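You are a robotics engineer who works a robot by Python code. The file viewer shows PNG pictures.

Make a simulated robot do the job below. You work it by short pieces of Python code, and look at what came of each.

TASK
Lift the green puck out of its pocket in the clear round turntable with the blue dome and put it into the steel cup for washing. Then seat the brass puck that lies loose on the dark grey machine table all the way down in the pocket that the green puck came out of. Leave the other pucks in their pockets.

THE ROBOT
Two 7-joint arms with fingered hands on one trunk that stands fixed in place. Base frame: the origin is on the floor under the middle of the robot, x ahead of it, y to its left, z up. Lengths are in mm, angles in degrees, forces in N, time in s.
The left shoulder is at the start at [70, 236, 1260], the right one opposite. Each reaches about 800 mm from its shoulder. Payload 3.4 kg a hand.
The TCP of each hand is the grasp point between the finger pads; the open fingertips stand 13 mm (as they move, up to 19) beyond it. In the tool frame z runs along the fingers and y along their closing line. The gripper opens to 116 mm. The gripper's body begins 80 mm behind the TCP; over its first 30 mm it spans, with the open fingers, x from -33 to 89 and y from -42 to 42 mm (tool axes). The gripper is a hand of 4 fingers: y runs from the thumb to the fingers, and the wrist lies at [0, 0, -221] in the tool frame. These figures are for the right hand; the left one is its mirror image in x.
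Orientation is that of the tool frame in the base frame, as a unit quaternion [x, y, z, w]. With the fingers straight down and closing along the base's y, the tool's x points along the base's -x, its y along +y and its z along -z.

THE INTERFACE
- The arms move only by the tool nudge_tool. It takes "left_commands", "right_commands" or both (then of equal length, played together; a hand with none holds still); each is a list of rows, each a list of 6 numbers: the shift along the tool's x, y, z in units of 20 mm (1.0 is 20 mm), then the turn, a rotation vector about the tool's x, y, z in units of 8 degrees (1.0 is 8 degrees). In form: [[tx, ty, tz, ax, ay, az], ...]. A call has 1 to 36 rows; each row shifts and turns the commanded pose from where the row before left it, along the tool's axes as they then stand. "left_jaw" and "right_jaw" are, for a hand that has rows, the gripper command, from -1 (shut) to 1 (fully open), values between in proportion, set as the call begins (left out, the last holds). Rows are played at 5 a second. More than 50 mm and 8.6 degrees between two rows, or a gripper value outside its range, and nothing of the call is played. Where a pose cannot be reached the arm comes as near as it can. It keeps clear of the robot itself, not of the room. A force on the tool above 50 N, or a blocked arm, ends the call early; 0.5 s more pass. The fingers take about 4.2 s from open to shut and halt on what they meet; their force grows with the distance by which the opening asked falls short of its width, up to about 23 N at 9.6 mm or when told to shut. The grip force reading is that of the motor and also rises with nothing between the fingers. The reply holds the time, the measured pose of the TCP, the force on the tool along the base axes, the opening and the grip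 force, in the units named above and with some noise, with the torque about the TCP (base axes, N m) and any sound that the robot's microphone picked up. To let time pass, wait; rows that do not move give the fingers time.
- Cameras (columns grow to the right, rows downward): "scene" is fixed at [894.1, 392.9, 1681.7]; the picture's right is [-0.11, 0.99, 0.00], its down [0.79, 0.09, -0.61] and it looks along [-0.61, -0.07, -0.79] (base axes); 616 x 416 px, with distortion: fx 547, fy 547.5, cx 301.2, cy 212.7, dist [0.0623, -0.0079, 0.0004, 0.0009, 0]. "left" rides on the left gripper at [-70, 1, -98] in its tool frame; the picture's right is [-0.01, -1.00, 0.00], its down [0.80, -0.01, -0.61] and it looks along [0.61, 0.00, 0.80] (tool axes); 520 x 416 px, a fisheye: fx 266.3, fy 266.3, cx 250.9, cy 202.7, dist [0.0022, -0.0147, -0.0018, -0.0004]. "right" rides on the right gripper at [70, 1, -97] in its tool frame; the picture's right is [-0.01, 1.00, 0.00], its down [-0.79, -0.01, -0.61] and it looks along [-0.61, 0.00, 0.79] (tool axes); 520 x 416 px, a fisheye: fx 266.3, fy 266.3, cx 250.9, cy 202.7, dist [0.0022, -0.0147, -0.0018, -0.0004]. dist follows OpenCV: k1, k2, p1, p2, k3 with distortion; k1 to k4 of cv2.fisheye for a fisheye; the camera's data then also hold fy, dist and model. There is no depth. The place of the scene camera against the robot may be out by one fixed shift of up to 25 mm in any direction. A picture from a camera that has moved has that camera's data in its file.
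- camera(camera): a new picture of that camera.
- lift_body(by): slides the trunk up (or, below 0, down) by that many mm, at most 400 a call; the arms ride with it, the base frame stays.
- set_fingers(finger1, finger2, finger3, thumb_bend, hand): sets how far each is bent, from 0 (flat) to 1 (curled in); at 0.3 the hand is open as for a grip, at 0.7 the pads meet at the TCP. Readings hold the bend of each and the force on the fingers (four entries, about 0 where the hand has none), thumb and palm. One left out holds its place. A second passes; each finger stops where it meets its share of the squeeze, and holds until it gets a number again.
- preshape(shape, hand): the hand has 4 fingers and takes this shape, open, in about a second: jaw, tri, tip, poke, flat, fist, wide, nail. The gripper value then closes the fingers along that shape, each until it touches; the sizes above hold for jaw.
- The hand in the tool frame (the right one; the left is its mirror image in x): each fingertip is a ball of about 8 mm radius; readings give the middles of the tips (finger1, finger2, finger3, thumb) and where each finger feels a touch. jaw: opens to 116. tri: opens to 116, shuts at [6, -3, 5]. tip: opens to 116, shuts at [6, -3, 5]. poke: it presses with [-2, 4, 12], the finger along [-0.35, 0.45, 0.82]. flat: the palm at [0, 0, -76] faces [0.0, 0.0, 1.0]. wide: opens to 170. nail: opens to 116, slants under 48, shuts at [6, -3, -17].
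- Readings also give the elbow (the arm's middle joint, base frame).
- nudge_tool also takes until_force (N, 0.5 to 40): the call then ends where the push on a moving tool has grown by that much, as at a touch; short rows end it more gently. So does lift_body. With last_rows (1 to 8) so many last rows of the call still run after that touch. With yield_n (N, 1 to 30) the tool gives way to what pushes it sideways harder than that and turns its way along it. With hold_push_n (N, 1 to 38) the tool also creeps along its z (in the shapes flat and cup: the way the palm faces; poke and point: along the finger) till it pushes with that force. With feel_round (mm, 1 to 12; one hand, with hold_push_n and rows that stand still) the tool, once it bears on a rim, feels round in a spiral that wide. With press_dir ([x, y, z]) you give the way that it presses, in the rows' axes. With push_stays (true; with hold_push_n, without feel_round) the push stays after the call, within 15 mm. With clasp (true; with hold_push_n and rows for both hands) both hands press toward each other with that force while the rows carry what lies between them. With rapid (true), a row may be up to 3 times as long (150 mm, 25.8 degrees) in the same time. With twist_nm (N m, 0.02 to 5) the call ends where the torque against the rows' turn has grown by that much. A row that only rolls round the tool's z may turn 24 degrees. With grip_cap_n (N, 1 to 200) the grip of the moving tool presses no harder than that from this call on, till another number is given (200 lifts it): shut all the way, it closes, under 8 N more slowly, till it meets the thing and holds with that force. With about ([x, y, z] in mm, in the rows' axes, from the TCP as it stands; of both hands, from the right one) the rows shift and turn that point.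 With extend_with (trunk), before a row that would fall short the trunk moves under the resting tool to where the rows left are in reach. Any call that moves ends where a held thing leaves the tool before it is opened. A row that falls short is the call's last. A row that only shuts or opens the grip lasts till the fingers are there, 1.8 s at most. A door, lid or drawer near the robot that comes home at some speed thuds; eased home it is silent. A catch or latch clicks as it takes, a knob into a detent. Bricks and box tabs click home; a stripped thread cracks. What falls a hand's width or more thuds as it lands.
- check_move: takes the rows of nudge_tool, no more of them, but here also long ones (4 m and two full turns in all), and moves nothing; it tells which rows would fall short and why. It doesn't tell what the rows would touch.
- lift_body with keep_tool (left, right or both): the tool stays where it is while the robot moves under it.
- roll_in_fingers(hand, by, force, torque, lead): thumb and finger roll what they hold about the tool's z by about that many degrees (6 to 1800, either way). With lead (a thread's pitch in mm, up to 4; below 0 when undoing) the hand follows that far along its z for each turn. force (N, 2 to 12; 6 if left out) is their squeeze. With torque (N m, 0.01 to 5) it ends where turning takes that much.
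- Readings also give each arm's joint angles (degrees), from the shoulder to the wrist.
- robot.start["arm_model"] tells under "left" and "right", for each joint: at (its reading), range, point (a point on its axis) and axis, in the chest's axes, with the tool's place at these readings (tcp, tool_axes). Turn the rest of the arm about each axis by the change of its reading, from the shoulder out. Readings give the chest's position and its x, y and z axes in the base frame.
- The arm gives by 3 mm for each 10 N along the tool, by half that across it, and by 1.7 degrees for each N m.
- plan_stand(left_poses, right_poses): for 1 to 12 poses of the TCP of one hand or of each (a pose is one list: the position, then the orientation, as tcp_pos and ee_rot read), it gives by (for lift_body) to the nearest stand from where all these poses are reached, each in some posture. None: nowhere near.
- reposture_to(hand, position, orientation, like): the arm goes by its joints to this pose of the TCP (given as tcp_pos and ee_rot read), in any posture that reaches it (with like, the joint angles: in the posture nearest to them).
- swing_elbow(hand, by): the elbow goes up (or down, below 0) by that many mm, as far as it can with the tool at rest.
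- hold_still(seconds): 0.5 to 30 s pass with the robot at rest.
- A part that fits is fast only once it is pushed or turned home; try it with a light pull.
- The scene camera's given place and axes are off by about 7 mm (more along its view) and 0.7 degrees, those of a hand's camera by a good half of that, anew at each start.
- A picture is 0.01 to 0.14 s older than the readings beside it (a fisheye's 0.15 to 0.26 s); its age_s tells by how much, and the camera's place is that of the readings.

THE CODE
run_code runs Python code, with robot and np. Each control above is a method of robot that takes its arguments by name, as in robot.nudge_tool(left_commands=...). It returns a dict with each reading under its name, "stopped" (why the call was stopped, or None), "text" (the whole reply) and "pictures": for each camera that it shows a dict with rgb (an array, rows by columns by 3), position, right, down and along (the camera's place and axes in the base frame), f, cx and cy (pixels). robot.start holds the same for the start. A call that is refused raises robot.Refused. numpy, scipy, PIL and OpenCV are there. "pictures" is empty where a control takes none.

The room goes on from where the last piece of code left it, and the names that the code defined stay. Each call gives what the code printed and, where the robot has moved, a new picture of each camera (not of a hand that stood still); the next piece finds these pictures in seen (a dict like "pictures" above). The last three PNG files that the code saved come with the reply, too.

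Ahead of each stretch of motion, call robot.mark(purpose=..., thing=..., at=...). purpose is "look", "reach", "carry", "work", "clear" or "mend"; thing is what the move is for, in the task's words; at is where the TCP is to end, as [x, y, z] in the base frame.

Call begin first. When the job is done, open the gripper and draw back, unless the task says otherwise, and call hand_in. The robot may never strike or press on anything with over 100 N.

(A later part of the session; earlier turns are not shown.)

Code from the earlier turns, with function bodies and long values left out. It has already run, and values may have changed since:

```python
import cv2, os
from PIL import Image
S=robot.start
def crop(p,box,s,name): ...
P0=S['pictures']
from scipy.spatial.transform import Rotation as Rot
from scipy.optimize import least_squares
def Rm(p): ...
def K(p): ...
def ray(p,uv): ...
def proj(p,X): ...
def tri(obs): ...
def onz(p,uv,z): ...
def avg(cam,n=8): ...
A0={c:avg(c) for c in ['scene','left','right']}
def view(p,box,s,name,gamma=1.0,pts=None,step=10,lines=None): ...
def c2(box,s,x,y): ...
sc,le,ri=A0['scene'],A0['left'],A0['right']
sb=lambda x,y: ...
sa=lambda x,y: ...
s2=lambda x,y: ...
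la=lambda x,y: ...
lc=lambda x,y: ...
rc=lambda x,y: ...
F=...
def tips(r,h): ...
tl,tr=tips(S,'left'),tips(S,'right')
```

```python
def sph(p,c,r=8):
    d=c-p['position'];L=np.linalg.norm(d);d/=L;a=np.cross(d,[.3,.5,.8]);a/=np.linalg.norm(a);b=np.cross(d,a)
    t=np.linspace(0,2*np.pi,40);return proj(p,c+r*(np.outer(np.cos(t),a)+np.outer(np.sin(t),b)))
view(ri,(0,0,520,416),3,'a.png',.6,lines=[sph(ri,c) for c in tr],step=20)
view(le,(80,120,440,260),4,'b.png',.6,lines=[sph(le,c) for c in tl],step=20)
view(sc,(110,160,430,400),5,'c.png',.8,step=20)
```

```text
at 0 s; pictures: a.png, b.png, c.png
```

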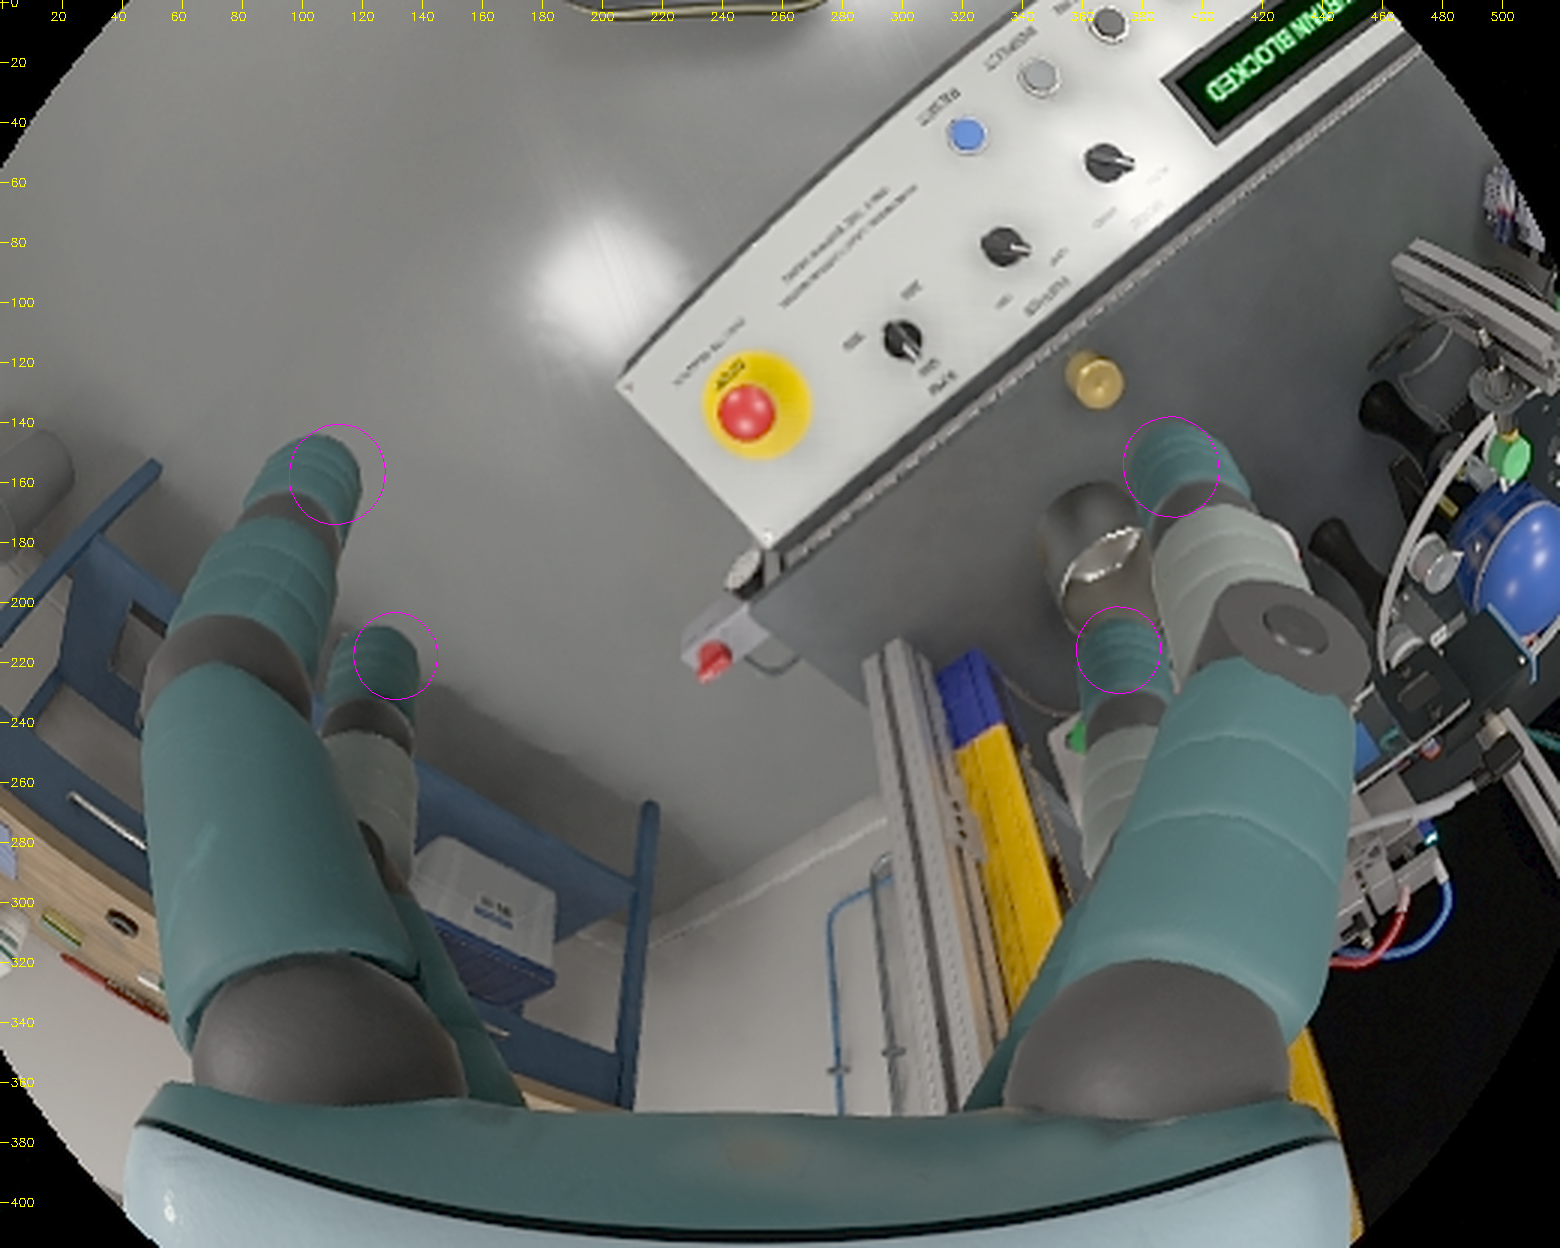

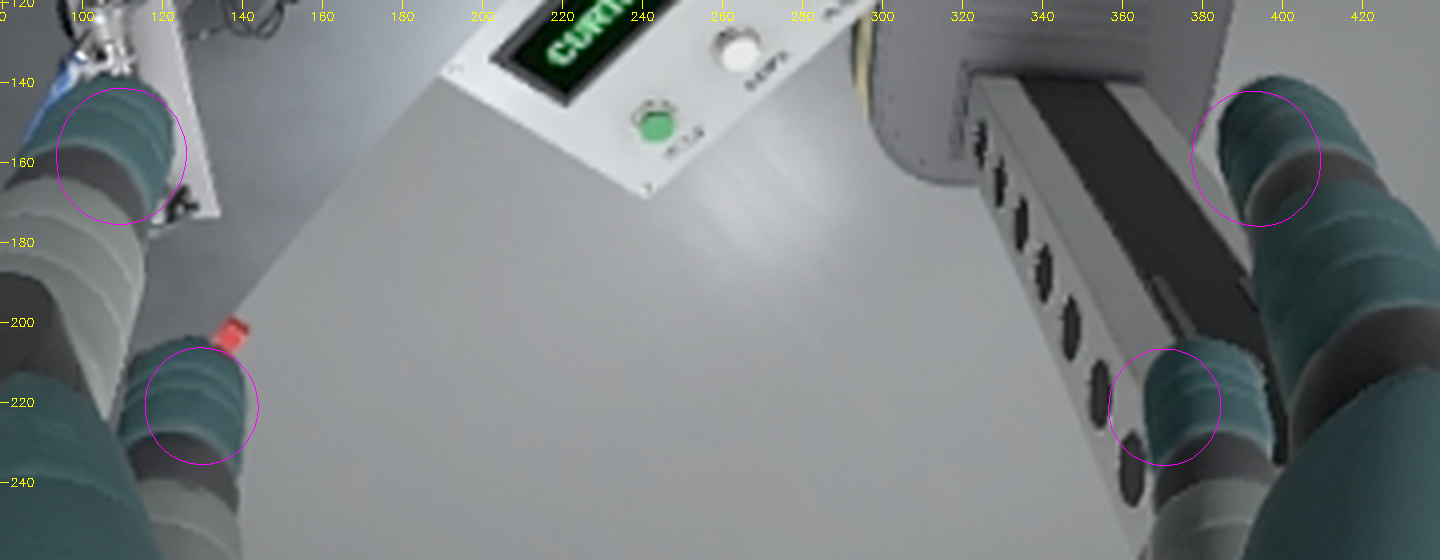

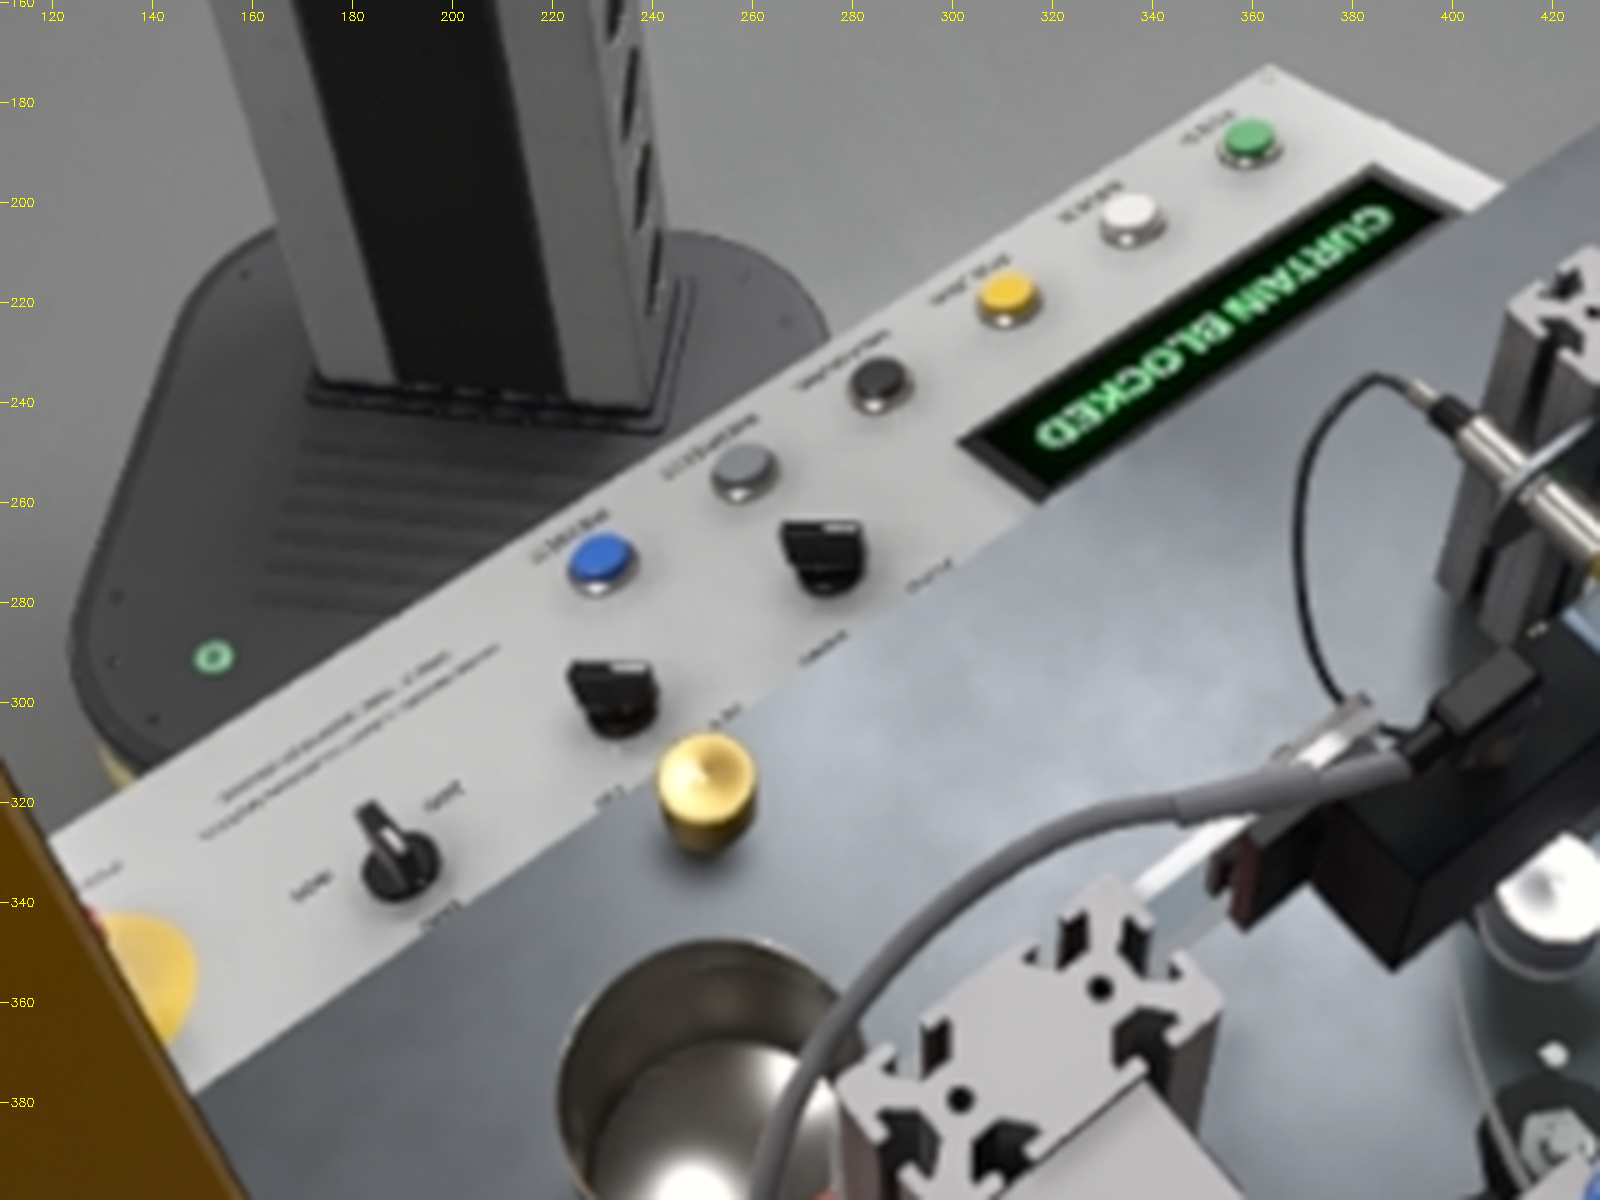

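```python
sc['cam']='scene';le['cam']='left';ri['cam']='right'
s5=lambda x,y:c2((110,160),5,x,y); r4=lambda x,y:c2((200,0),4,x,y); r6=lambda x,y:c2((400,40),6,x,y); s7=lambda x,y:c2((350,200),7,x,y)
l3=lambda x,y:c2((0,0),3,x,y)
F.update({'blue':[(sc,s5(601,555)),(le,lc(775,285)),(ri,r4(490,179))],
'grey':[(sc,s5(743,465)),(le,lc(662,375)),(ri,r4(585,101))],
'black':[(sc,s5(879,377)),(le,lc(544,468)),(ri,r4(680,28))],
'yel':[(sc,s5(1007,292)),(le,lc(434,569))],
'white':[(sc,s5(1129,212)),(le,lc(324,667))],
'gbtn':[(sc,s5(1249,136)),(le,lc(219,759))],
'd1':[(sc,s5(955,441)),(le,lc(480,397)),(ri,r4(746,105))],
'd2':[(le,lc(391,305)),(ri,r4(822,194))],
'd3':[(sc,s5(1373,162)),(le,lc(110,736))],
'pc':[(sc,s5(1270,64)),(le,lc(208,851))],
'led':[(sc,s5(213,657)),(le,lc(874,506))],
'green':[(sc,s7(667,570)),(ri,r6(634,678))],
'brass':[(sc,s5(707,777)),(ri,r4(666,512))],
'p8':[(sc,s7(497,962)),(ri,r6(484,903))],
})
KN=[(sc,(425.7,81.3),tl[0],1.2),(sc,(317.3,74),tl[3],1.2),(sc,(131.5,97.6),tr[0],1.2),(sc,(122.3,117.7),tr[1],1.2),(sc,(16.3,108.5),tr[2],1.2),(sc,(28.8,88.6),tr[3],1.2)]
KN+=[(le,proj(le,tl.mean(0))[0]+[2.3,-3.5],tl.mean(0),1.2),(ri,proj(ri,tr.mean(0))[0]+[-2.3,3.5],tr.mean(0),1.2)]
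CI={'scene':0,'left':1,'right':2}
def cor(p,C=None):
    if C is None: C=CAL
    c=C[CI[p['cam']]];R=Rm(p);q=dict(p);q['position']=p['position']+R@c[:3]
    R2=R@Rot.from_rotvec(np.radians(c[3:])).as_matrix();q['right'],q['down'],q['along']=R2.T;return q
def BA(F,KN,same=[]):
    names=list(F);X0=np.array([tri(F[k])[0] for k in names])
    ps={id(p):p for k in names for p,_ in F[k]};ps.update({id(p):p for p,*_ in KN})
    sig=np.array([[13,13,14,.45,.45,.45],[2,2,3,.27,.27,.27],[2,2,3,.27,.27,.27]])
    def res(x):
        C=x[:18].reshape(3,6);X=x[18:].reshape(-1,3);q={i:cor(p,C) for i,p in ps.items()}
        r=[(C/sig).ravel()]
        for k,Xk in zip(names,X):
            for p,uv in F[k]: r.append((proj(q[id(p)],Xk)[0]-uv)/.5)
        for p,uv,Xk,s in KN: r.append((proj(q[id(p)],Xk)[0]-uv)/s)
        for g in same:
            z=np.array([X[names.index(k)][2] for k in g]);r.append((z-z.mean())/.5)
        return np.concatenate(r)
    o=least_squares(res,np.r_[np.zeros(18),X0.ravel()],loss='soft_l1',f_scale=2,x_scale='jac')
    C=o.x[:18].reshape(3,6);X=dict(zip(names,o.x[18:].reshape(-1,3)))
    sd=np.sqrt(np.diag(np.linalg.inv(o.jac.T@o.jac)))
    print(C.round(2),o.cost)
    for i,k in enumerate(names): print(k,X[k].round(1),sd[18+3*i:21+3*i].round(1),[np.round(proj(cor(p,C),X[k])[0]-uv,1).tolist() for p,uv in F[k]])
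    return C,X
SAME=[['blue','grey','black','yel','white','gbtn'],['l5','l6'],['gc1','gc2','gc3'],['p5','p8']]
CAL,X=BA(F,KN,SAME)
Sc,Le,Ri=cor(sc),cor(le),cor(ri)
for k,o in {'sens_tip':[(Sc,s7(580,503)),(Ri,r6(618,632))],'sens_back':[(Sc,s7(295,263)),(Le,la(1022,190)),(Ri,r6(562,420))],
 'cam1':[(Sc,s7(518,572)),(Ri,r6(580,968))],'cam2':[(Sc,s7(640,680)),(Ri,r6(672,1072))]}.items(): print(k,tri(o))
view(ri,(420,170,520,350),7,'a.png',.45)
view(sc,(470,0,616,280),4,'b.png',.7)
```

```text
[[ 11.71   7.09 -10.14   0.24   0.03  -0.24]
 [ -0.82   1.04   4.26  -0.11  -0.06   0.14]
 [  1.1   -1.77   2.56  -0.08  -0.03   0.15]] 8.958055475744148
blue [361.4 206.7 778.1] [1.8 1.4 4.1] [[-0.0, 0.2], [0.0, 0.1], [0.1, -0.1]]
post [ 386.1  542.  1020.1] [1.6 1.4 2.8] [[-0.1, 0.0], [-0.1, 0.0]]
green [469.8 568.6 992.3] [1.7 1.6 2.8] [[0.1, -0.1], [-0.2, 0.0]]
brass [501.  279.3 879.7] [1.4 1.2 2.7] [[-0.2, 0.1], [0.3, -0.1]]
l6 [461.5 660.9 974.5] [1.8 1.9 2.9] [[-0.0, -0.0], [-0.0, -0.0]]
l5 [489.9 731.3 974.5] [1.9 2.3 2.9] [[-0.1, 0.1], [-0.1, 0.1]]
p5 [468.5 752.6 992. ] [1.9 2.4 2.7] [[0.2, -0.1], [0.3, -0.1]]
p8 [562.2 531.7 991.9] [1.5 1.4 2.7] [[0.0, -0.1], [-0.0, 0.1]]
gbtn [117.8 446.1 778.1] [3.  2.1 4.1] [[0.2, -0.1], [0.3, -0.1]]
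gc1 [ 399.6  692.9 1025.5] [1.8 2.1 2.7] [[0.2, 0.1], [0.3, 0.1]]
gc2 [ 400.5  629.  1025.3] [1.7 1.7 2.7] [[0.0, -0.4], [-0.1, -0.3]]
gc3 [ 336.6  629.  1025.5] [1.8 1.8 2.7] [[-0.1, 0.2], [-0.1, 0.1]]
grey [313.7 254.3 778.1] [2.  1.4 4.1] [[-0.1, 0.1], [0.1, 0.0], [0.2, -0.1]]
black [265.  303.2 778.1] [2.2 1.5 4.1] [[0.3, 0.2], [0.2, 0.5], [-0.2, 0.3]]
yel [215.6 349.8 778.1] [2.5 1.7 4.1] [[-0.0, 0.1], [0.0, 0.1]]
white [166.3 397.4 778.1] [2.7 1.8 4.1] [[0.2, -0.1], [0.2, -0.1]]
d1 [300.1 337.4 790.7] [2.  1.5 4.1] [[-0.2, -0.3], [-0.3, -0.4], [-0.2, -0.1]]
d2 [339.6 377.6 809.5] [1.9 1.6 4.2] [[-0.0, 0.1], [-0.0, 0.1]]
d3 [133.8 498.3 786.3] [4.8 2.3 7.4] [[-0.2, 0.0], [-0.2, 0.0]]
pc [ 50.  454.  750.8] [6.9 2.3 9.5] [[-0.1, -0.0], [-0.1, -0.0]]
led [ 133.7 -129.   237.9] [ 6.3  5.8 14.4] [[-0.1, -0.1], [-0.2, -0.1]]
sens_tip (array([455.10577316, 551.25861352, 990.76396106]), [array([-0.2,  0.2]), array([ 0.2, -0.1])])
sens_back (array([393.85583134, 492.57676372, 983.46412065]), [array([ 0.3, -0.1]), array([ 0.3, -0.3]), array([-0. , -0.1])])
cam1 (array([ 531.37437807,  515.15503466, 1064.6353195 ]), [array([-6.8,  7.5]), array([ 5.8, -1.5])])
cam2 (array([ 554.21330226,  540.23627413, 1092.15813129]), [array([ 0.7, -0.9]), array([-0.6,  0.2])])
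at 0 s; pictures: a.png, b.png
```

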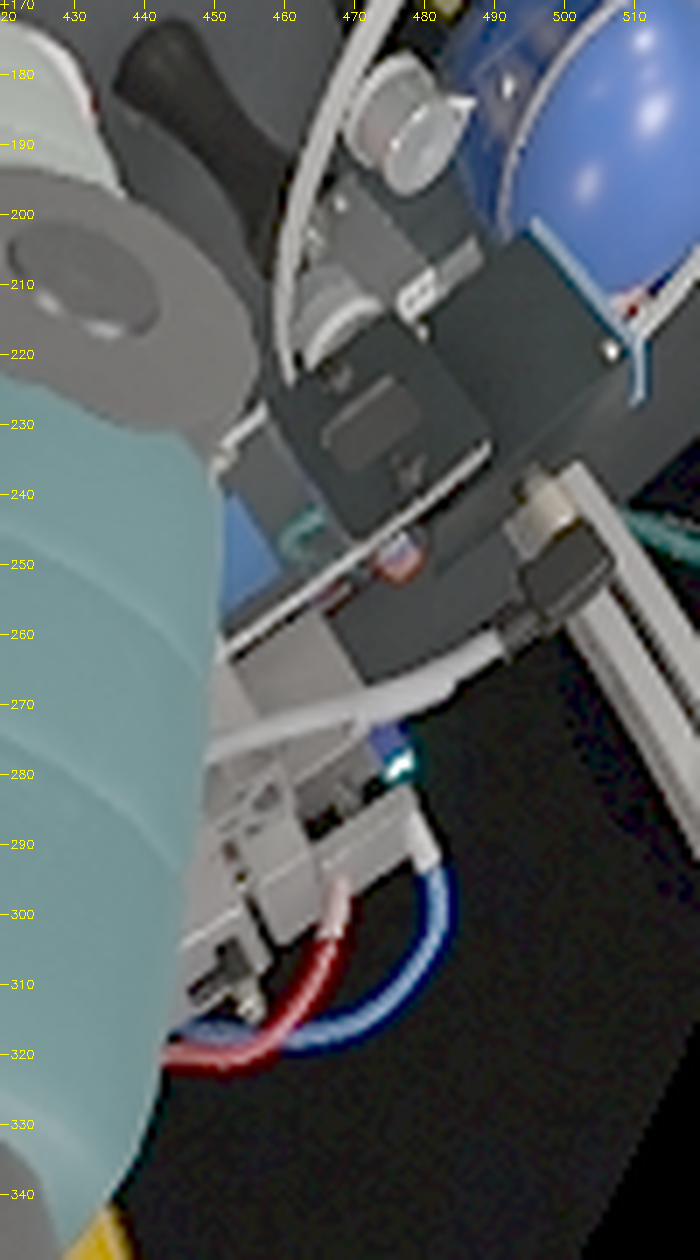

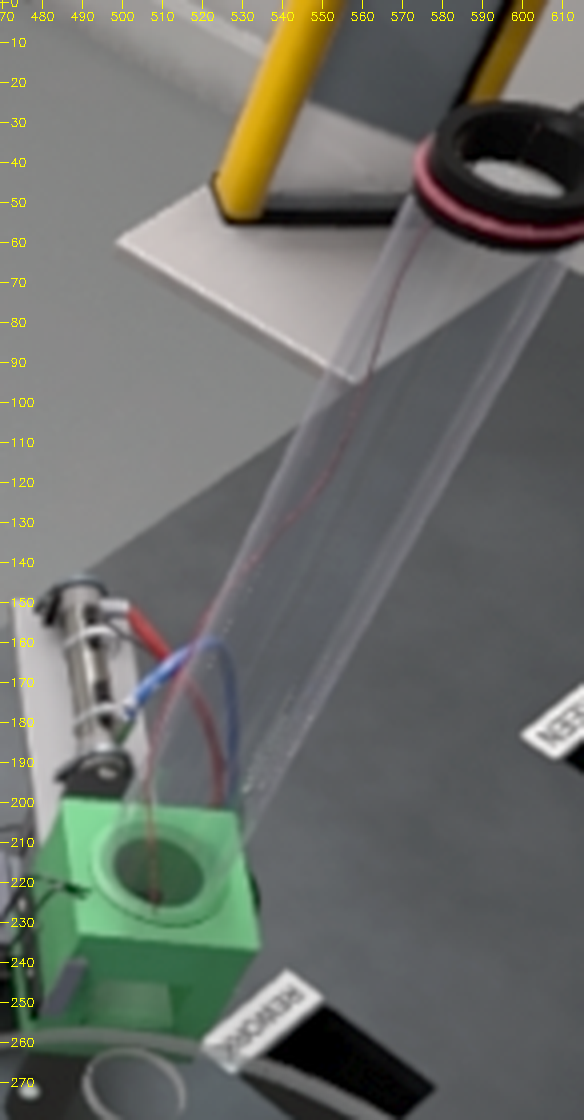

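```python
def circ(c,r,n=60):
    t=np.linspace(0,2*np.pi,n);return np.array(c)+np.c_[r*np.cos(t),r*np.sin(t),0*t]
def fitc(P):
    P=np.array(P)[:,:2];A=np.c_[2*P,np.ones(len(P))];s=np.linalg.lstsq(A,(P**2).sum(1),rcond=None)[0];return s[:2].round(1),np.sqrt(s[2]+s[:2]@s[:2]).round(1)
s4=lambda x,y:c2((470,0),4,x,y); r7=lambda x,y:c2((420,170),7,x,y)
print('green',fitc([onz(Sc,s7(*u),992.3) for u in [(586,565),(660,503),(750,575),(672,637)]]))
print('brass',fitc([onz(Sc,s5(*u),879.7) for u in [(659,778),(707,733),(756,776),(707,822)]]))
print('pocket6',fitc([onz(Le,la(*u),974.5) for u in [(432,160),(490,99),(537,148),(478,211)]]))
for z in [1280,1300,1320,1340]: print('ring',onz(Sc,s4(520,148),z).round(0),onz(Sc,s4(432,140),z).round(0))
for z in [1092]: print('box',[onz(Sc,s7(*u),z).round(0) for u in [(518,572),(640,680),(305,945),(190,840)]])
print('box corner',tri([(Sc,s7(518,572)),(Ri,r7(640,340))]))
print('box screw',tri([(Sc,s7(472,599)),(Ri,r7(611,350))]))
print('plug',tri([(Sc,s7(430,630)),(Ri,r7(612,555))]))
print('cable',tri([(Sc,s7(290,790)),(Ri,r7(500,645))]))
print('cable2',tri([(Sc,s5(1178,808)),(Ri,r7(372,715))]))
print('post base',tri([(Sc,s7(333,535)),(Ri,r6(383,282))]))
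for z in [910,920,930,940]:
    print('cup',z,fitc([onz(Sc,sa(*u),z) for u in [(307,700),(465,538),(350,590),(580,580),(440,852),(340,800)]]),fitc([onz(Ri,rc(*u),z) for u in [(168,700),(200,630),(280,580),(200,760)]]))
a,b=s5(1101,988),s5(960,1100)
for z in [1150,1200,1250]:
    print('bigpost',onz(Sc,a,z).round(0),onz(Sc,b,z).round(0),np.linalg.norm(onz(Sc,a,z)-onz(Sc,b,z)))
print('smallpost',[onz(Sc,s7(*u),1020).round(0) for u in [(428,152),(548,62),(678,168),(555,258)]])
print('curtain',tri([(Sc,s2(140,497)),(Ri,l3(1003,722))]))
view(sc,(0,100,616,416),2,'a.png',.6,step=20)
```

```text
green (array([469.8, 568.7]), np.float64(16.5))
brass (array([500.7, 279.8]), np.float64(15.8))
pocket6 (array([430.5, 659.1]), np.float64(18.7))
ring [ 280.  700. 1280.] [ 278.  675. 1280.]
ring [ 311.  686. 1300.] [ 309.  662. 1300.]
ring [ 341.  671. 1320.] [ 340.  649. 1320.]
ring [ 372.  657. 1340.] [ 371.  635. 1340.]
box [array([ 536.,  519., 1092.]), array([ 555.,  539., 1092.]), array([ 613.,  482., 1092.]), array([ 596.,  462., 1092.])]
box corner (array([ 543.08936486,  516.73471352, 1103.28074539]), [array([-0.,  0.]), array([ 0., -0.])])
box screw (array([ 548.1064805 ,  508.98543556, 1100.4938718 ]), [array([-0.2,  0.2]), array([ 0.1, -0. ])])
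plug (array([ 578.54991382,  495.54539964, 1140.74780599]), [array([ 0.3, -0.3]), array([-0.2,  0.1])])
cable (array([ 609.10290796,  473.33010453, 1137.74352652]), [array([-0.2,  0.2]), array([ 0.1, -0. ])])
cable2 (array([ 624.20626323,  425.50907121, 1139.17459803]), [array([ 1.7, -1.5]), array([-1.3,  0.4])])
post base (array([385.10494535, 518.37217546, 858.53660852]), [array([ 0.3, -0.4]), array([-0.3,  0.1])])
cup 910 (array([613.5, 303.9]), np.float64(46.1)) (array([635.8, 319.7]), np.float64(49.7))
cup 920 (array([617.3, 305.2]), np.float64(45.5)) (array([628.6, 313.5]), np.float64(48.5))
cup 930 (array([621. , 306.5]), np.float64(44.9)) (array([621.3, 307.3]), np.float64(47.3))
cup 940 (array([624.8, 307.8]), np.float64(44.3)) (array([614. , 301.2]), np.float64(46.1))
bigpost [ 674.  410. 1150.] [ 700.  384. 1150.] 37.15919529739275
bigpost [ 695.  410. 1200.] [ 719.  386. 1200.] 33.68905070364936
bigpost [ 717.  409. 1250.] [ 738.  388. 1250.] 30.21890610990604
smallpost [array([ 388.,  516., 1020.]), array([ 360.,  542., 1020.]), array([ 386.,  569., 1020.]), array([ 413.,  542., 1020.])]
curtain (array([ 551.58139158,  122.34051481, 1136.84206449]), [array([31.1, -7.6]), array([-28.4,  16.6])])
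at 0 s; pictures: a.png
```

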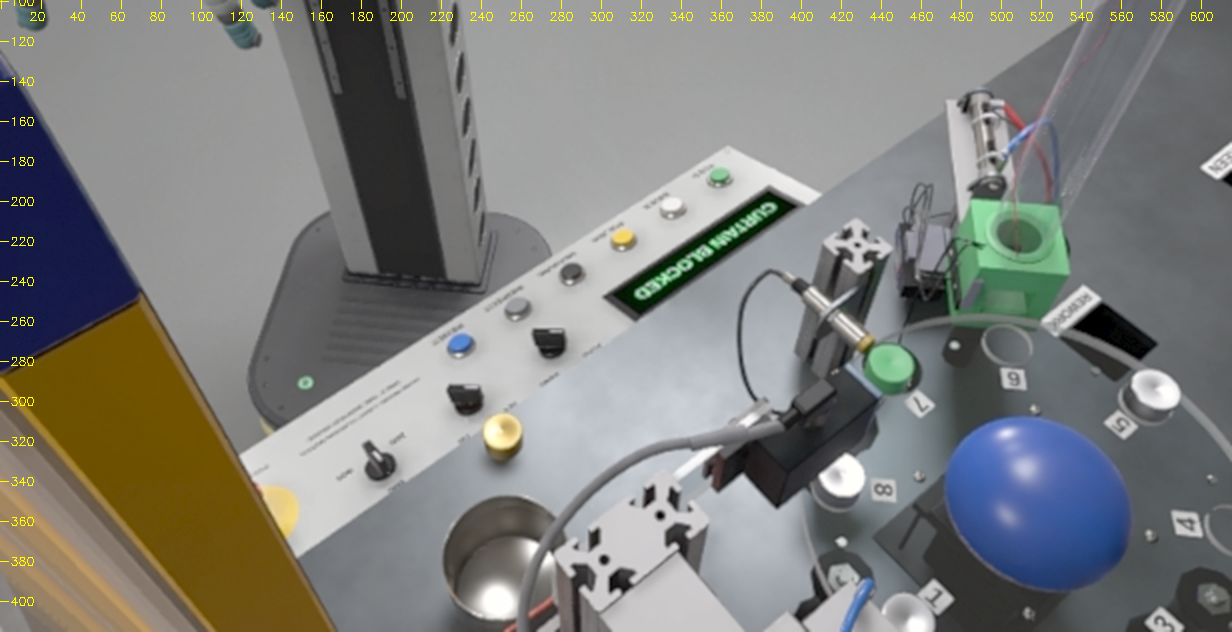

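```python
Rdown=Rot.from_quat([0,1,0,0])
def yawR(a): return Rot.from_euler('z',a,degrees=True)*Rdown
last=S
def pose(r=None):
    r=r or last; return np.array(r['left_tcp_pos'],float),Rot.from_quat(r['left_ee_rot'])
def mkrows(p0,R0,ps,Rs):
    rows=[];p,R=p0,R0
    for q,Q in zip(ps,Rs):
        rows.append(np.r_[R.inv().apply(q-p)/20,np.degrees((R.inv()*Q).as_rotvec())/8].tolist());p,R=q,Q
    return rows
def path(way,R1=None,step=28,astep=7,n=None,start=None):
    p0,R0=start or pose(); R1=R0 if R1 is None else R1
    W=np.array([p0]+[np.array(w,float) for w in way])
    for i in range(4):
        if len(W)>2:
            N=[W[0]]
            for j in range(1,len(W)-1):
                for o in (W[j-1],W[j+1]):
                    d=o-W[j];L=np.linalg.norm(d);N.append(W[j]+d*min(.25,25/max(L,1e-6)))
            W=np.array(N+[W[-1]])
    s=np.r_[0,np.cumsum(np.linalg.norm(np.diff(W,axis=0),axis=1))]
    rv=(R0.inv()*R1).as_rotvec()
    n=n or max(2,int(np.ceil(1.3*max(s[-1]/step,np.degrees(np.linalg.norm(rv))/astep))))
    t=np.arange(1,n+1)/n;u=.4*t+.6*(3*t*t-2*t**3)
    ps=np.c_[[np.interp(u*s[-1],s,W[:,k]) for k in range(3)]].T
    return mkrows(p0,R0,ps,[R0*Rot.from_rotvec(rv*x) for x in u])
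def show(r):
    global last; last=r
    print('stopped',r['stopped']);print('\n'.join(l for l in r['text'].split('\n') if not l.startswith('right') and not l.startswith('chest axes')))
    return r
def jaw(w): return w/58-1
print(robot.check_move(left_commands=path([[462,560,1090]],yawR(45)))['text'])
print(robot.check_move(left_commands=path([[462,560,1090],[470,569,990]],yawR(45)))['text'])
for uv in [(384,6),(383,22),(382,31)]:
    d=ray(Sc,uv);print(Sc['position']+d*(431-Sc['position'][1])/d[1])
```

```text
every row is in reach
left fingertips at the last pose, as now bent (base frame): [[428.0, 618.0, 1085.0], [401.0, 592.0, 1085.0], [494.0, 498.0, 1085.0], [521.0, 525.0, 1085.0]]
every row is in reach
left fingertips at the last pose, as now bent (base frame): [[435.0, 628.0, 985.0], [408.0, 601.0, 985.0], [502.0, 507.0, 985.0], [529.0, 534.0, 985.0]]
[ 408.42413531  431.         1383.47064822]
[ 431.02804064  431.         1380.75179394]
[ 435.70371363  431.         1374.16201921]
at 0 s; pictures: scene
```

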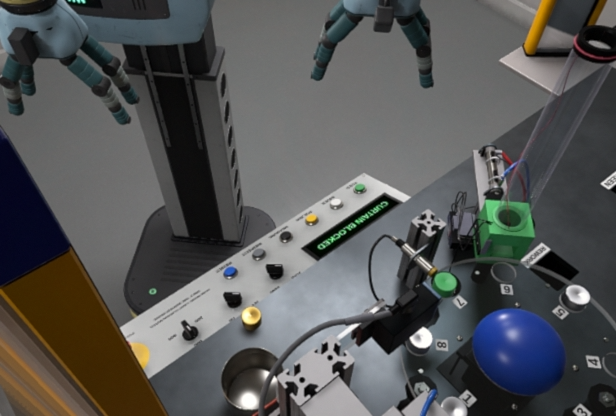

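```python
robot.mark(purpose='reach',thing='green puck',at=[470,569,991])
show(robot.preshape(shape='tri',hand='left'))
show(robot.nudge_tool(left_commands=path([[450,548,1105]],yawR(45),step=24),left_jaw=jaw(54)))
A1={c:avg(c) for c in ['scene','left']}
for c in A1:A1[c]['cam']=c
r1=last
view(A1['left'],(0,0,520,416),3,'a.png',.7,step=20)
```

```text
stopped None
clock: 0.9
left_tcp_pos: [337.1, 430.3, 1260.9]
left_ee_rot: [0.0, 1.0, -0.001, 0.0]
left_force: [0.4, 0.2, 0.4]
left_wrist_torque: [0.01, 0.02, -0.02]
left_width: 116.1
left_gripper_force: 0.1
left_shape: tri
left_bend: [0.3, 0.3, 0.3, 0.3]
left_finger forces: [0.0, 0.0, 0.1, 0.0, 0.0, 0.0]
left_fingertips: [[-19.0, 65.8, 4.5], [19.6, 65.5, 4.7], [19.0, -66.0, 5.6], [-20.0, -66.9, 5.0]]
left_joint angles: [21.0, 129.6, -6.0, 105.5, -49.2, 96.4, -81.8]
left_elbow: [36.0, 447.6, 1432.4]
trunk travel left (down, up): [-766.0, 174.0]
chest position: [2.7, 0.7, 1259.9]
stopped None
clock: 4.8
left_tcp_pos: [449.4, 544.9, 1106.1]
left_ee_rot: [-0.382, 0.924, -0.001, -0.002]
left_force: [-0.3, -0.4, -0.1]
left_wrist_torque: [0.01, 0.03, -0.01]
left_width: 53.6
left_gripper_force: 0.0
left_shape: tri
left_bend: [0.52, 0.51, 0.52, 0.51]
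left_finger forces: [0.0, 0.0, 0.1, 0.1, 0.0, 0.0]
left_fingertips: [[-18.4, 34.1, 5.7], [18.7, 35.0, 4.6], [19.1, -33.9, 5.4], [-19.0, -34.8, 4.0]]
left_joint angles: [-23.9, 124.6, 0.7, 75.8, -51.6, 75.2, -56.7]
left_elbow: [160.4, 463.1, 1391.1]
left joints allow a turn about the tool's z of: [120.0, -240.0]
trunk travel left (down, up): [-766.0, 174.0]
chest position: [3.3, 2.2, 1258.8]
at 5 s; pictures: scene, left, a.png
```

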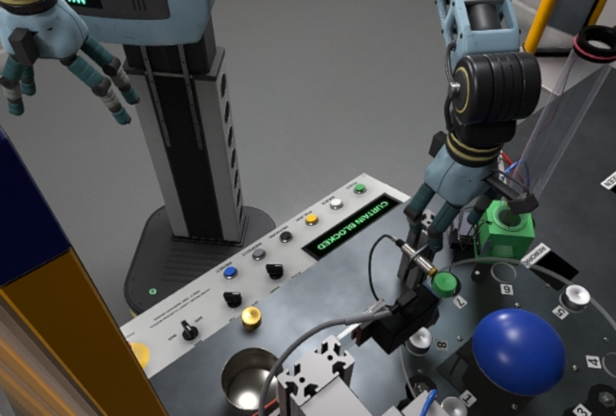

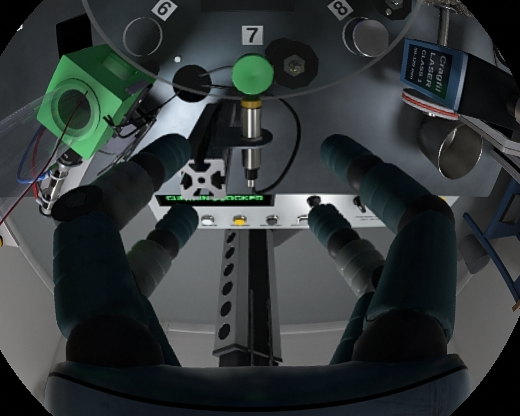

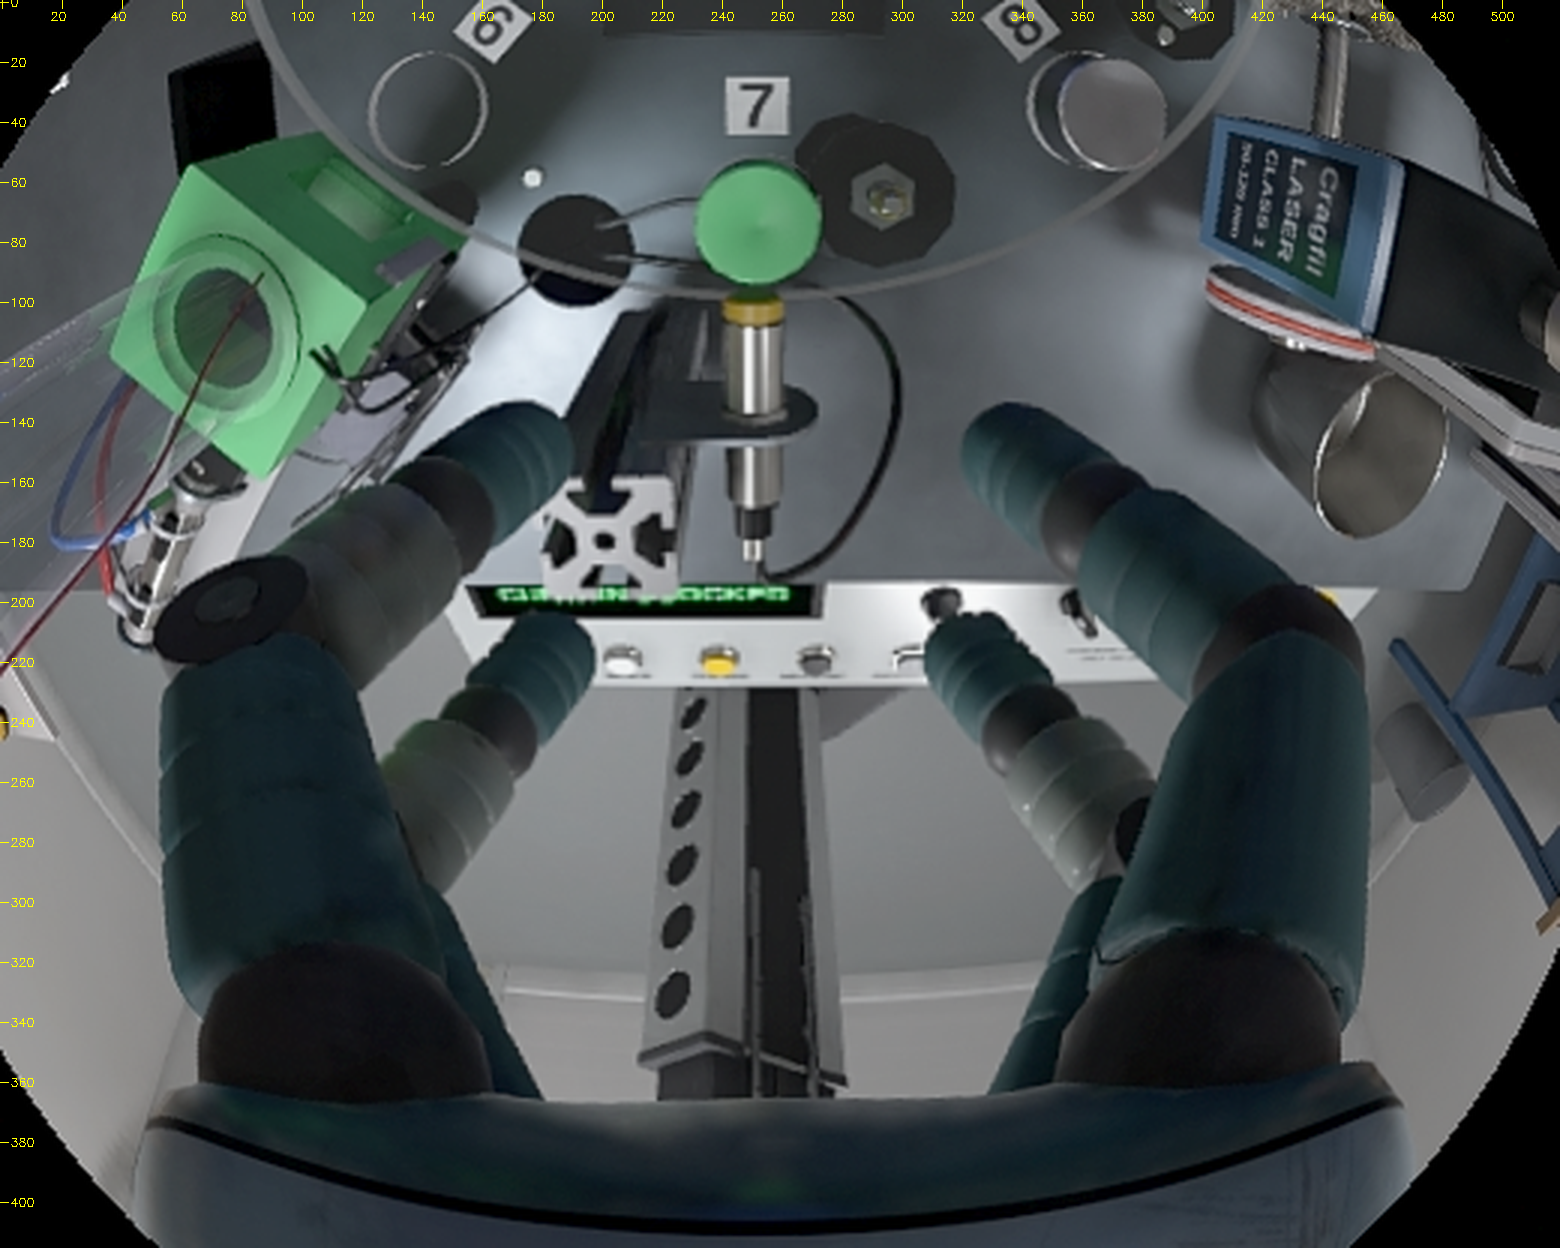

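```python
r=robot.camera(camera='left');print(r['text'])
l1=A1['left'];print(l1['position'],l1['along'],seen['left']['position'])
view(l1,(170,10,330,210),7,'a.png',.7)
view(l1,(20,0,200,170),7,'b.png',.7)
view(l1,(320,0,520,200),7,'c.png',.7)
```

```text
taken
[ 498.8  595.2 1202.7] [-0.4292 -0.4336 -0.7923] [ 498.8  595.2 1202.7]
at 5 s; pictures: a.png, b.png, c.png
```

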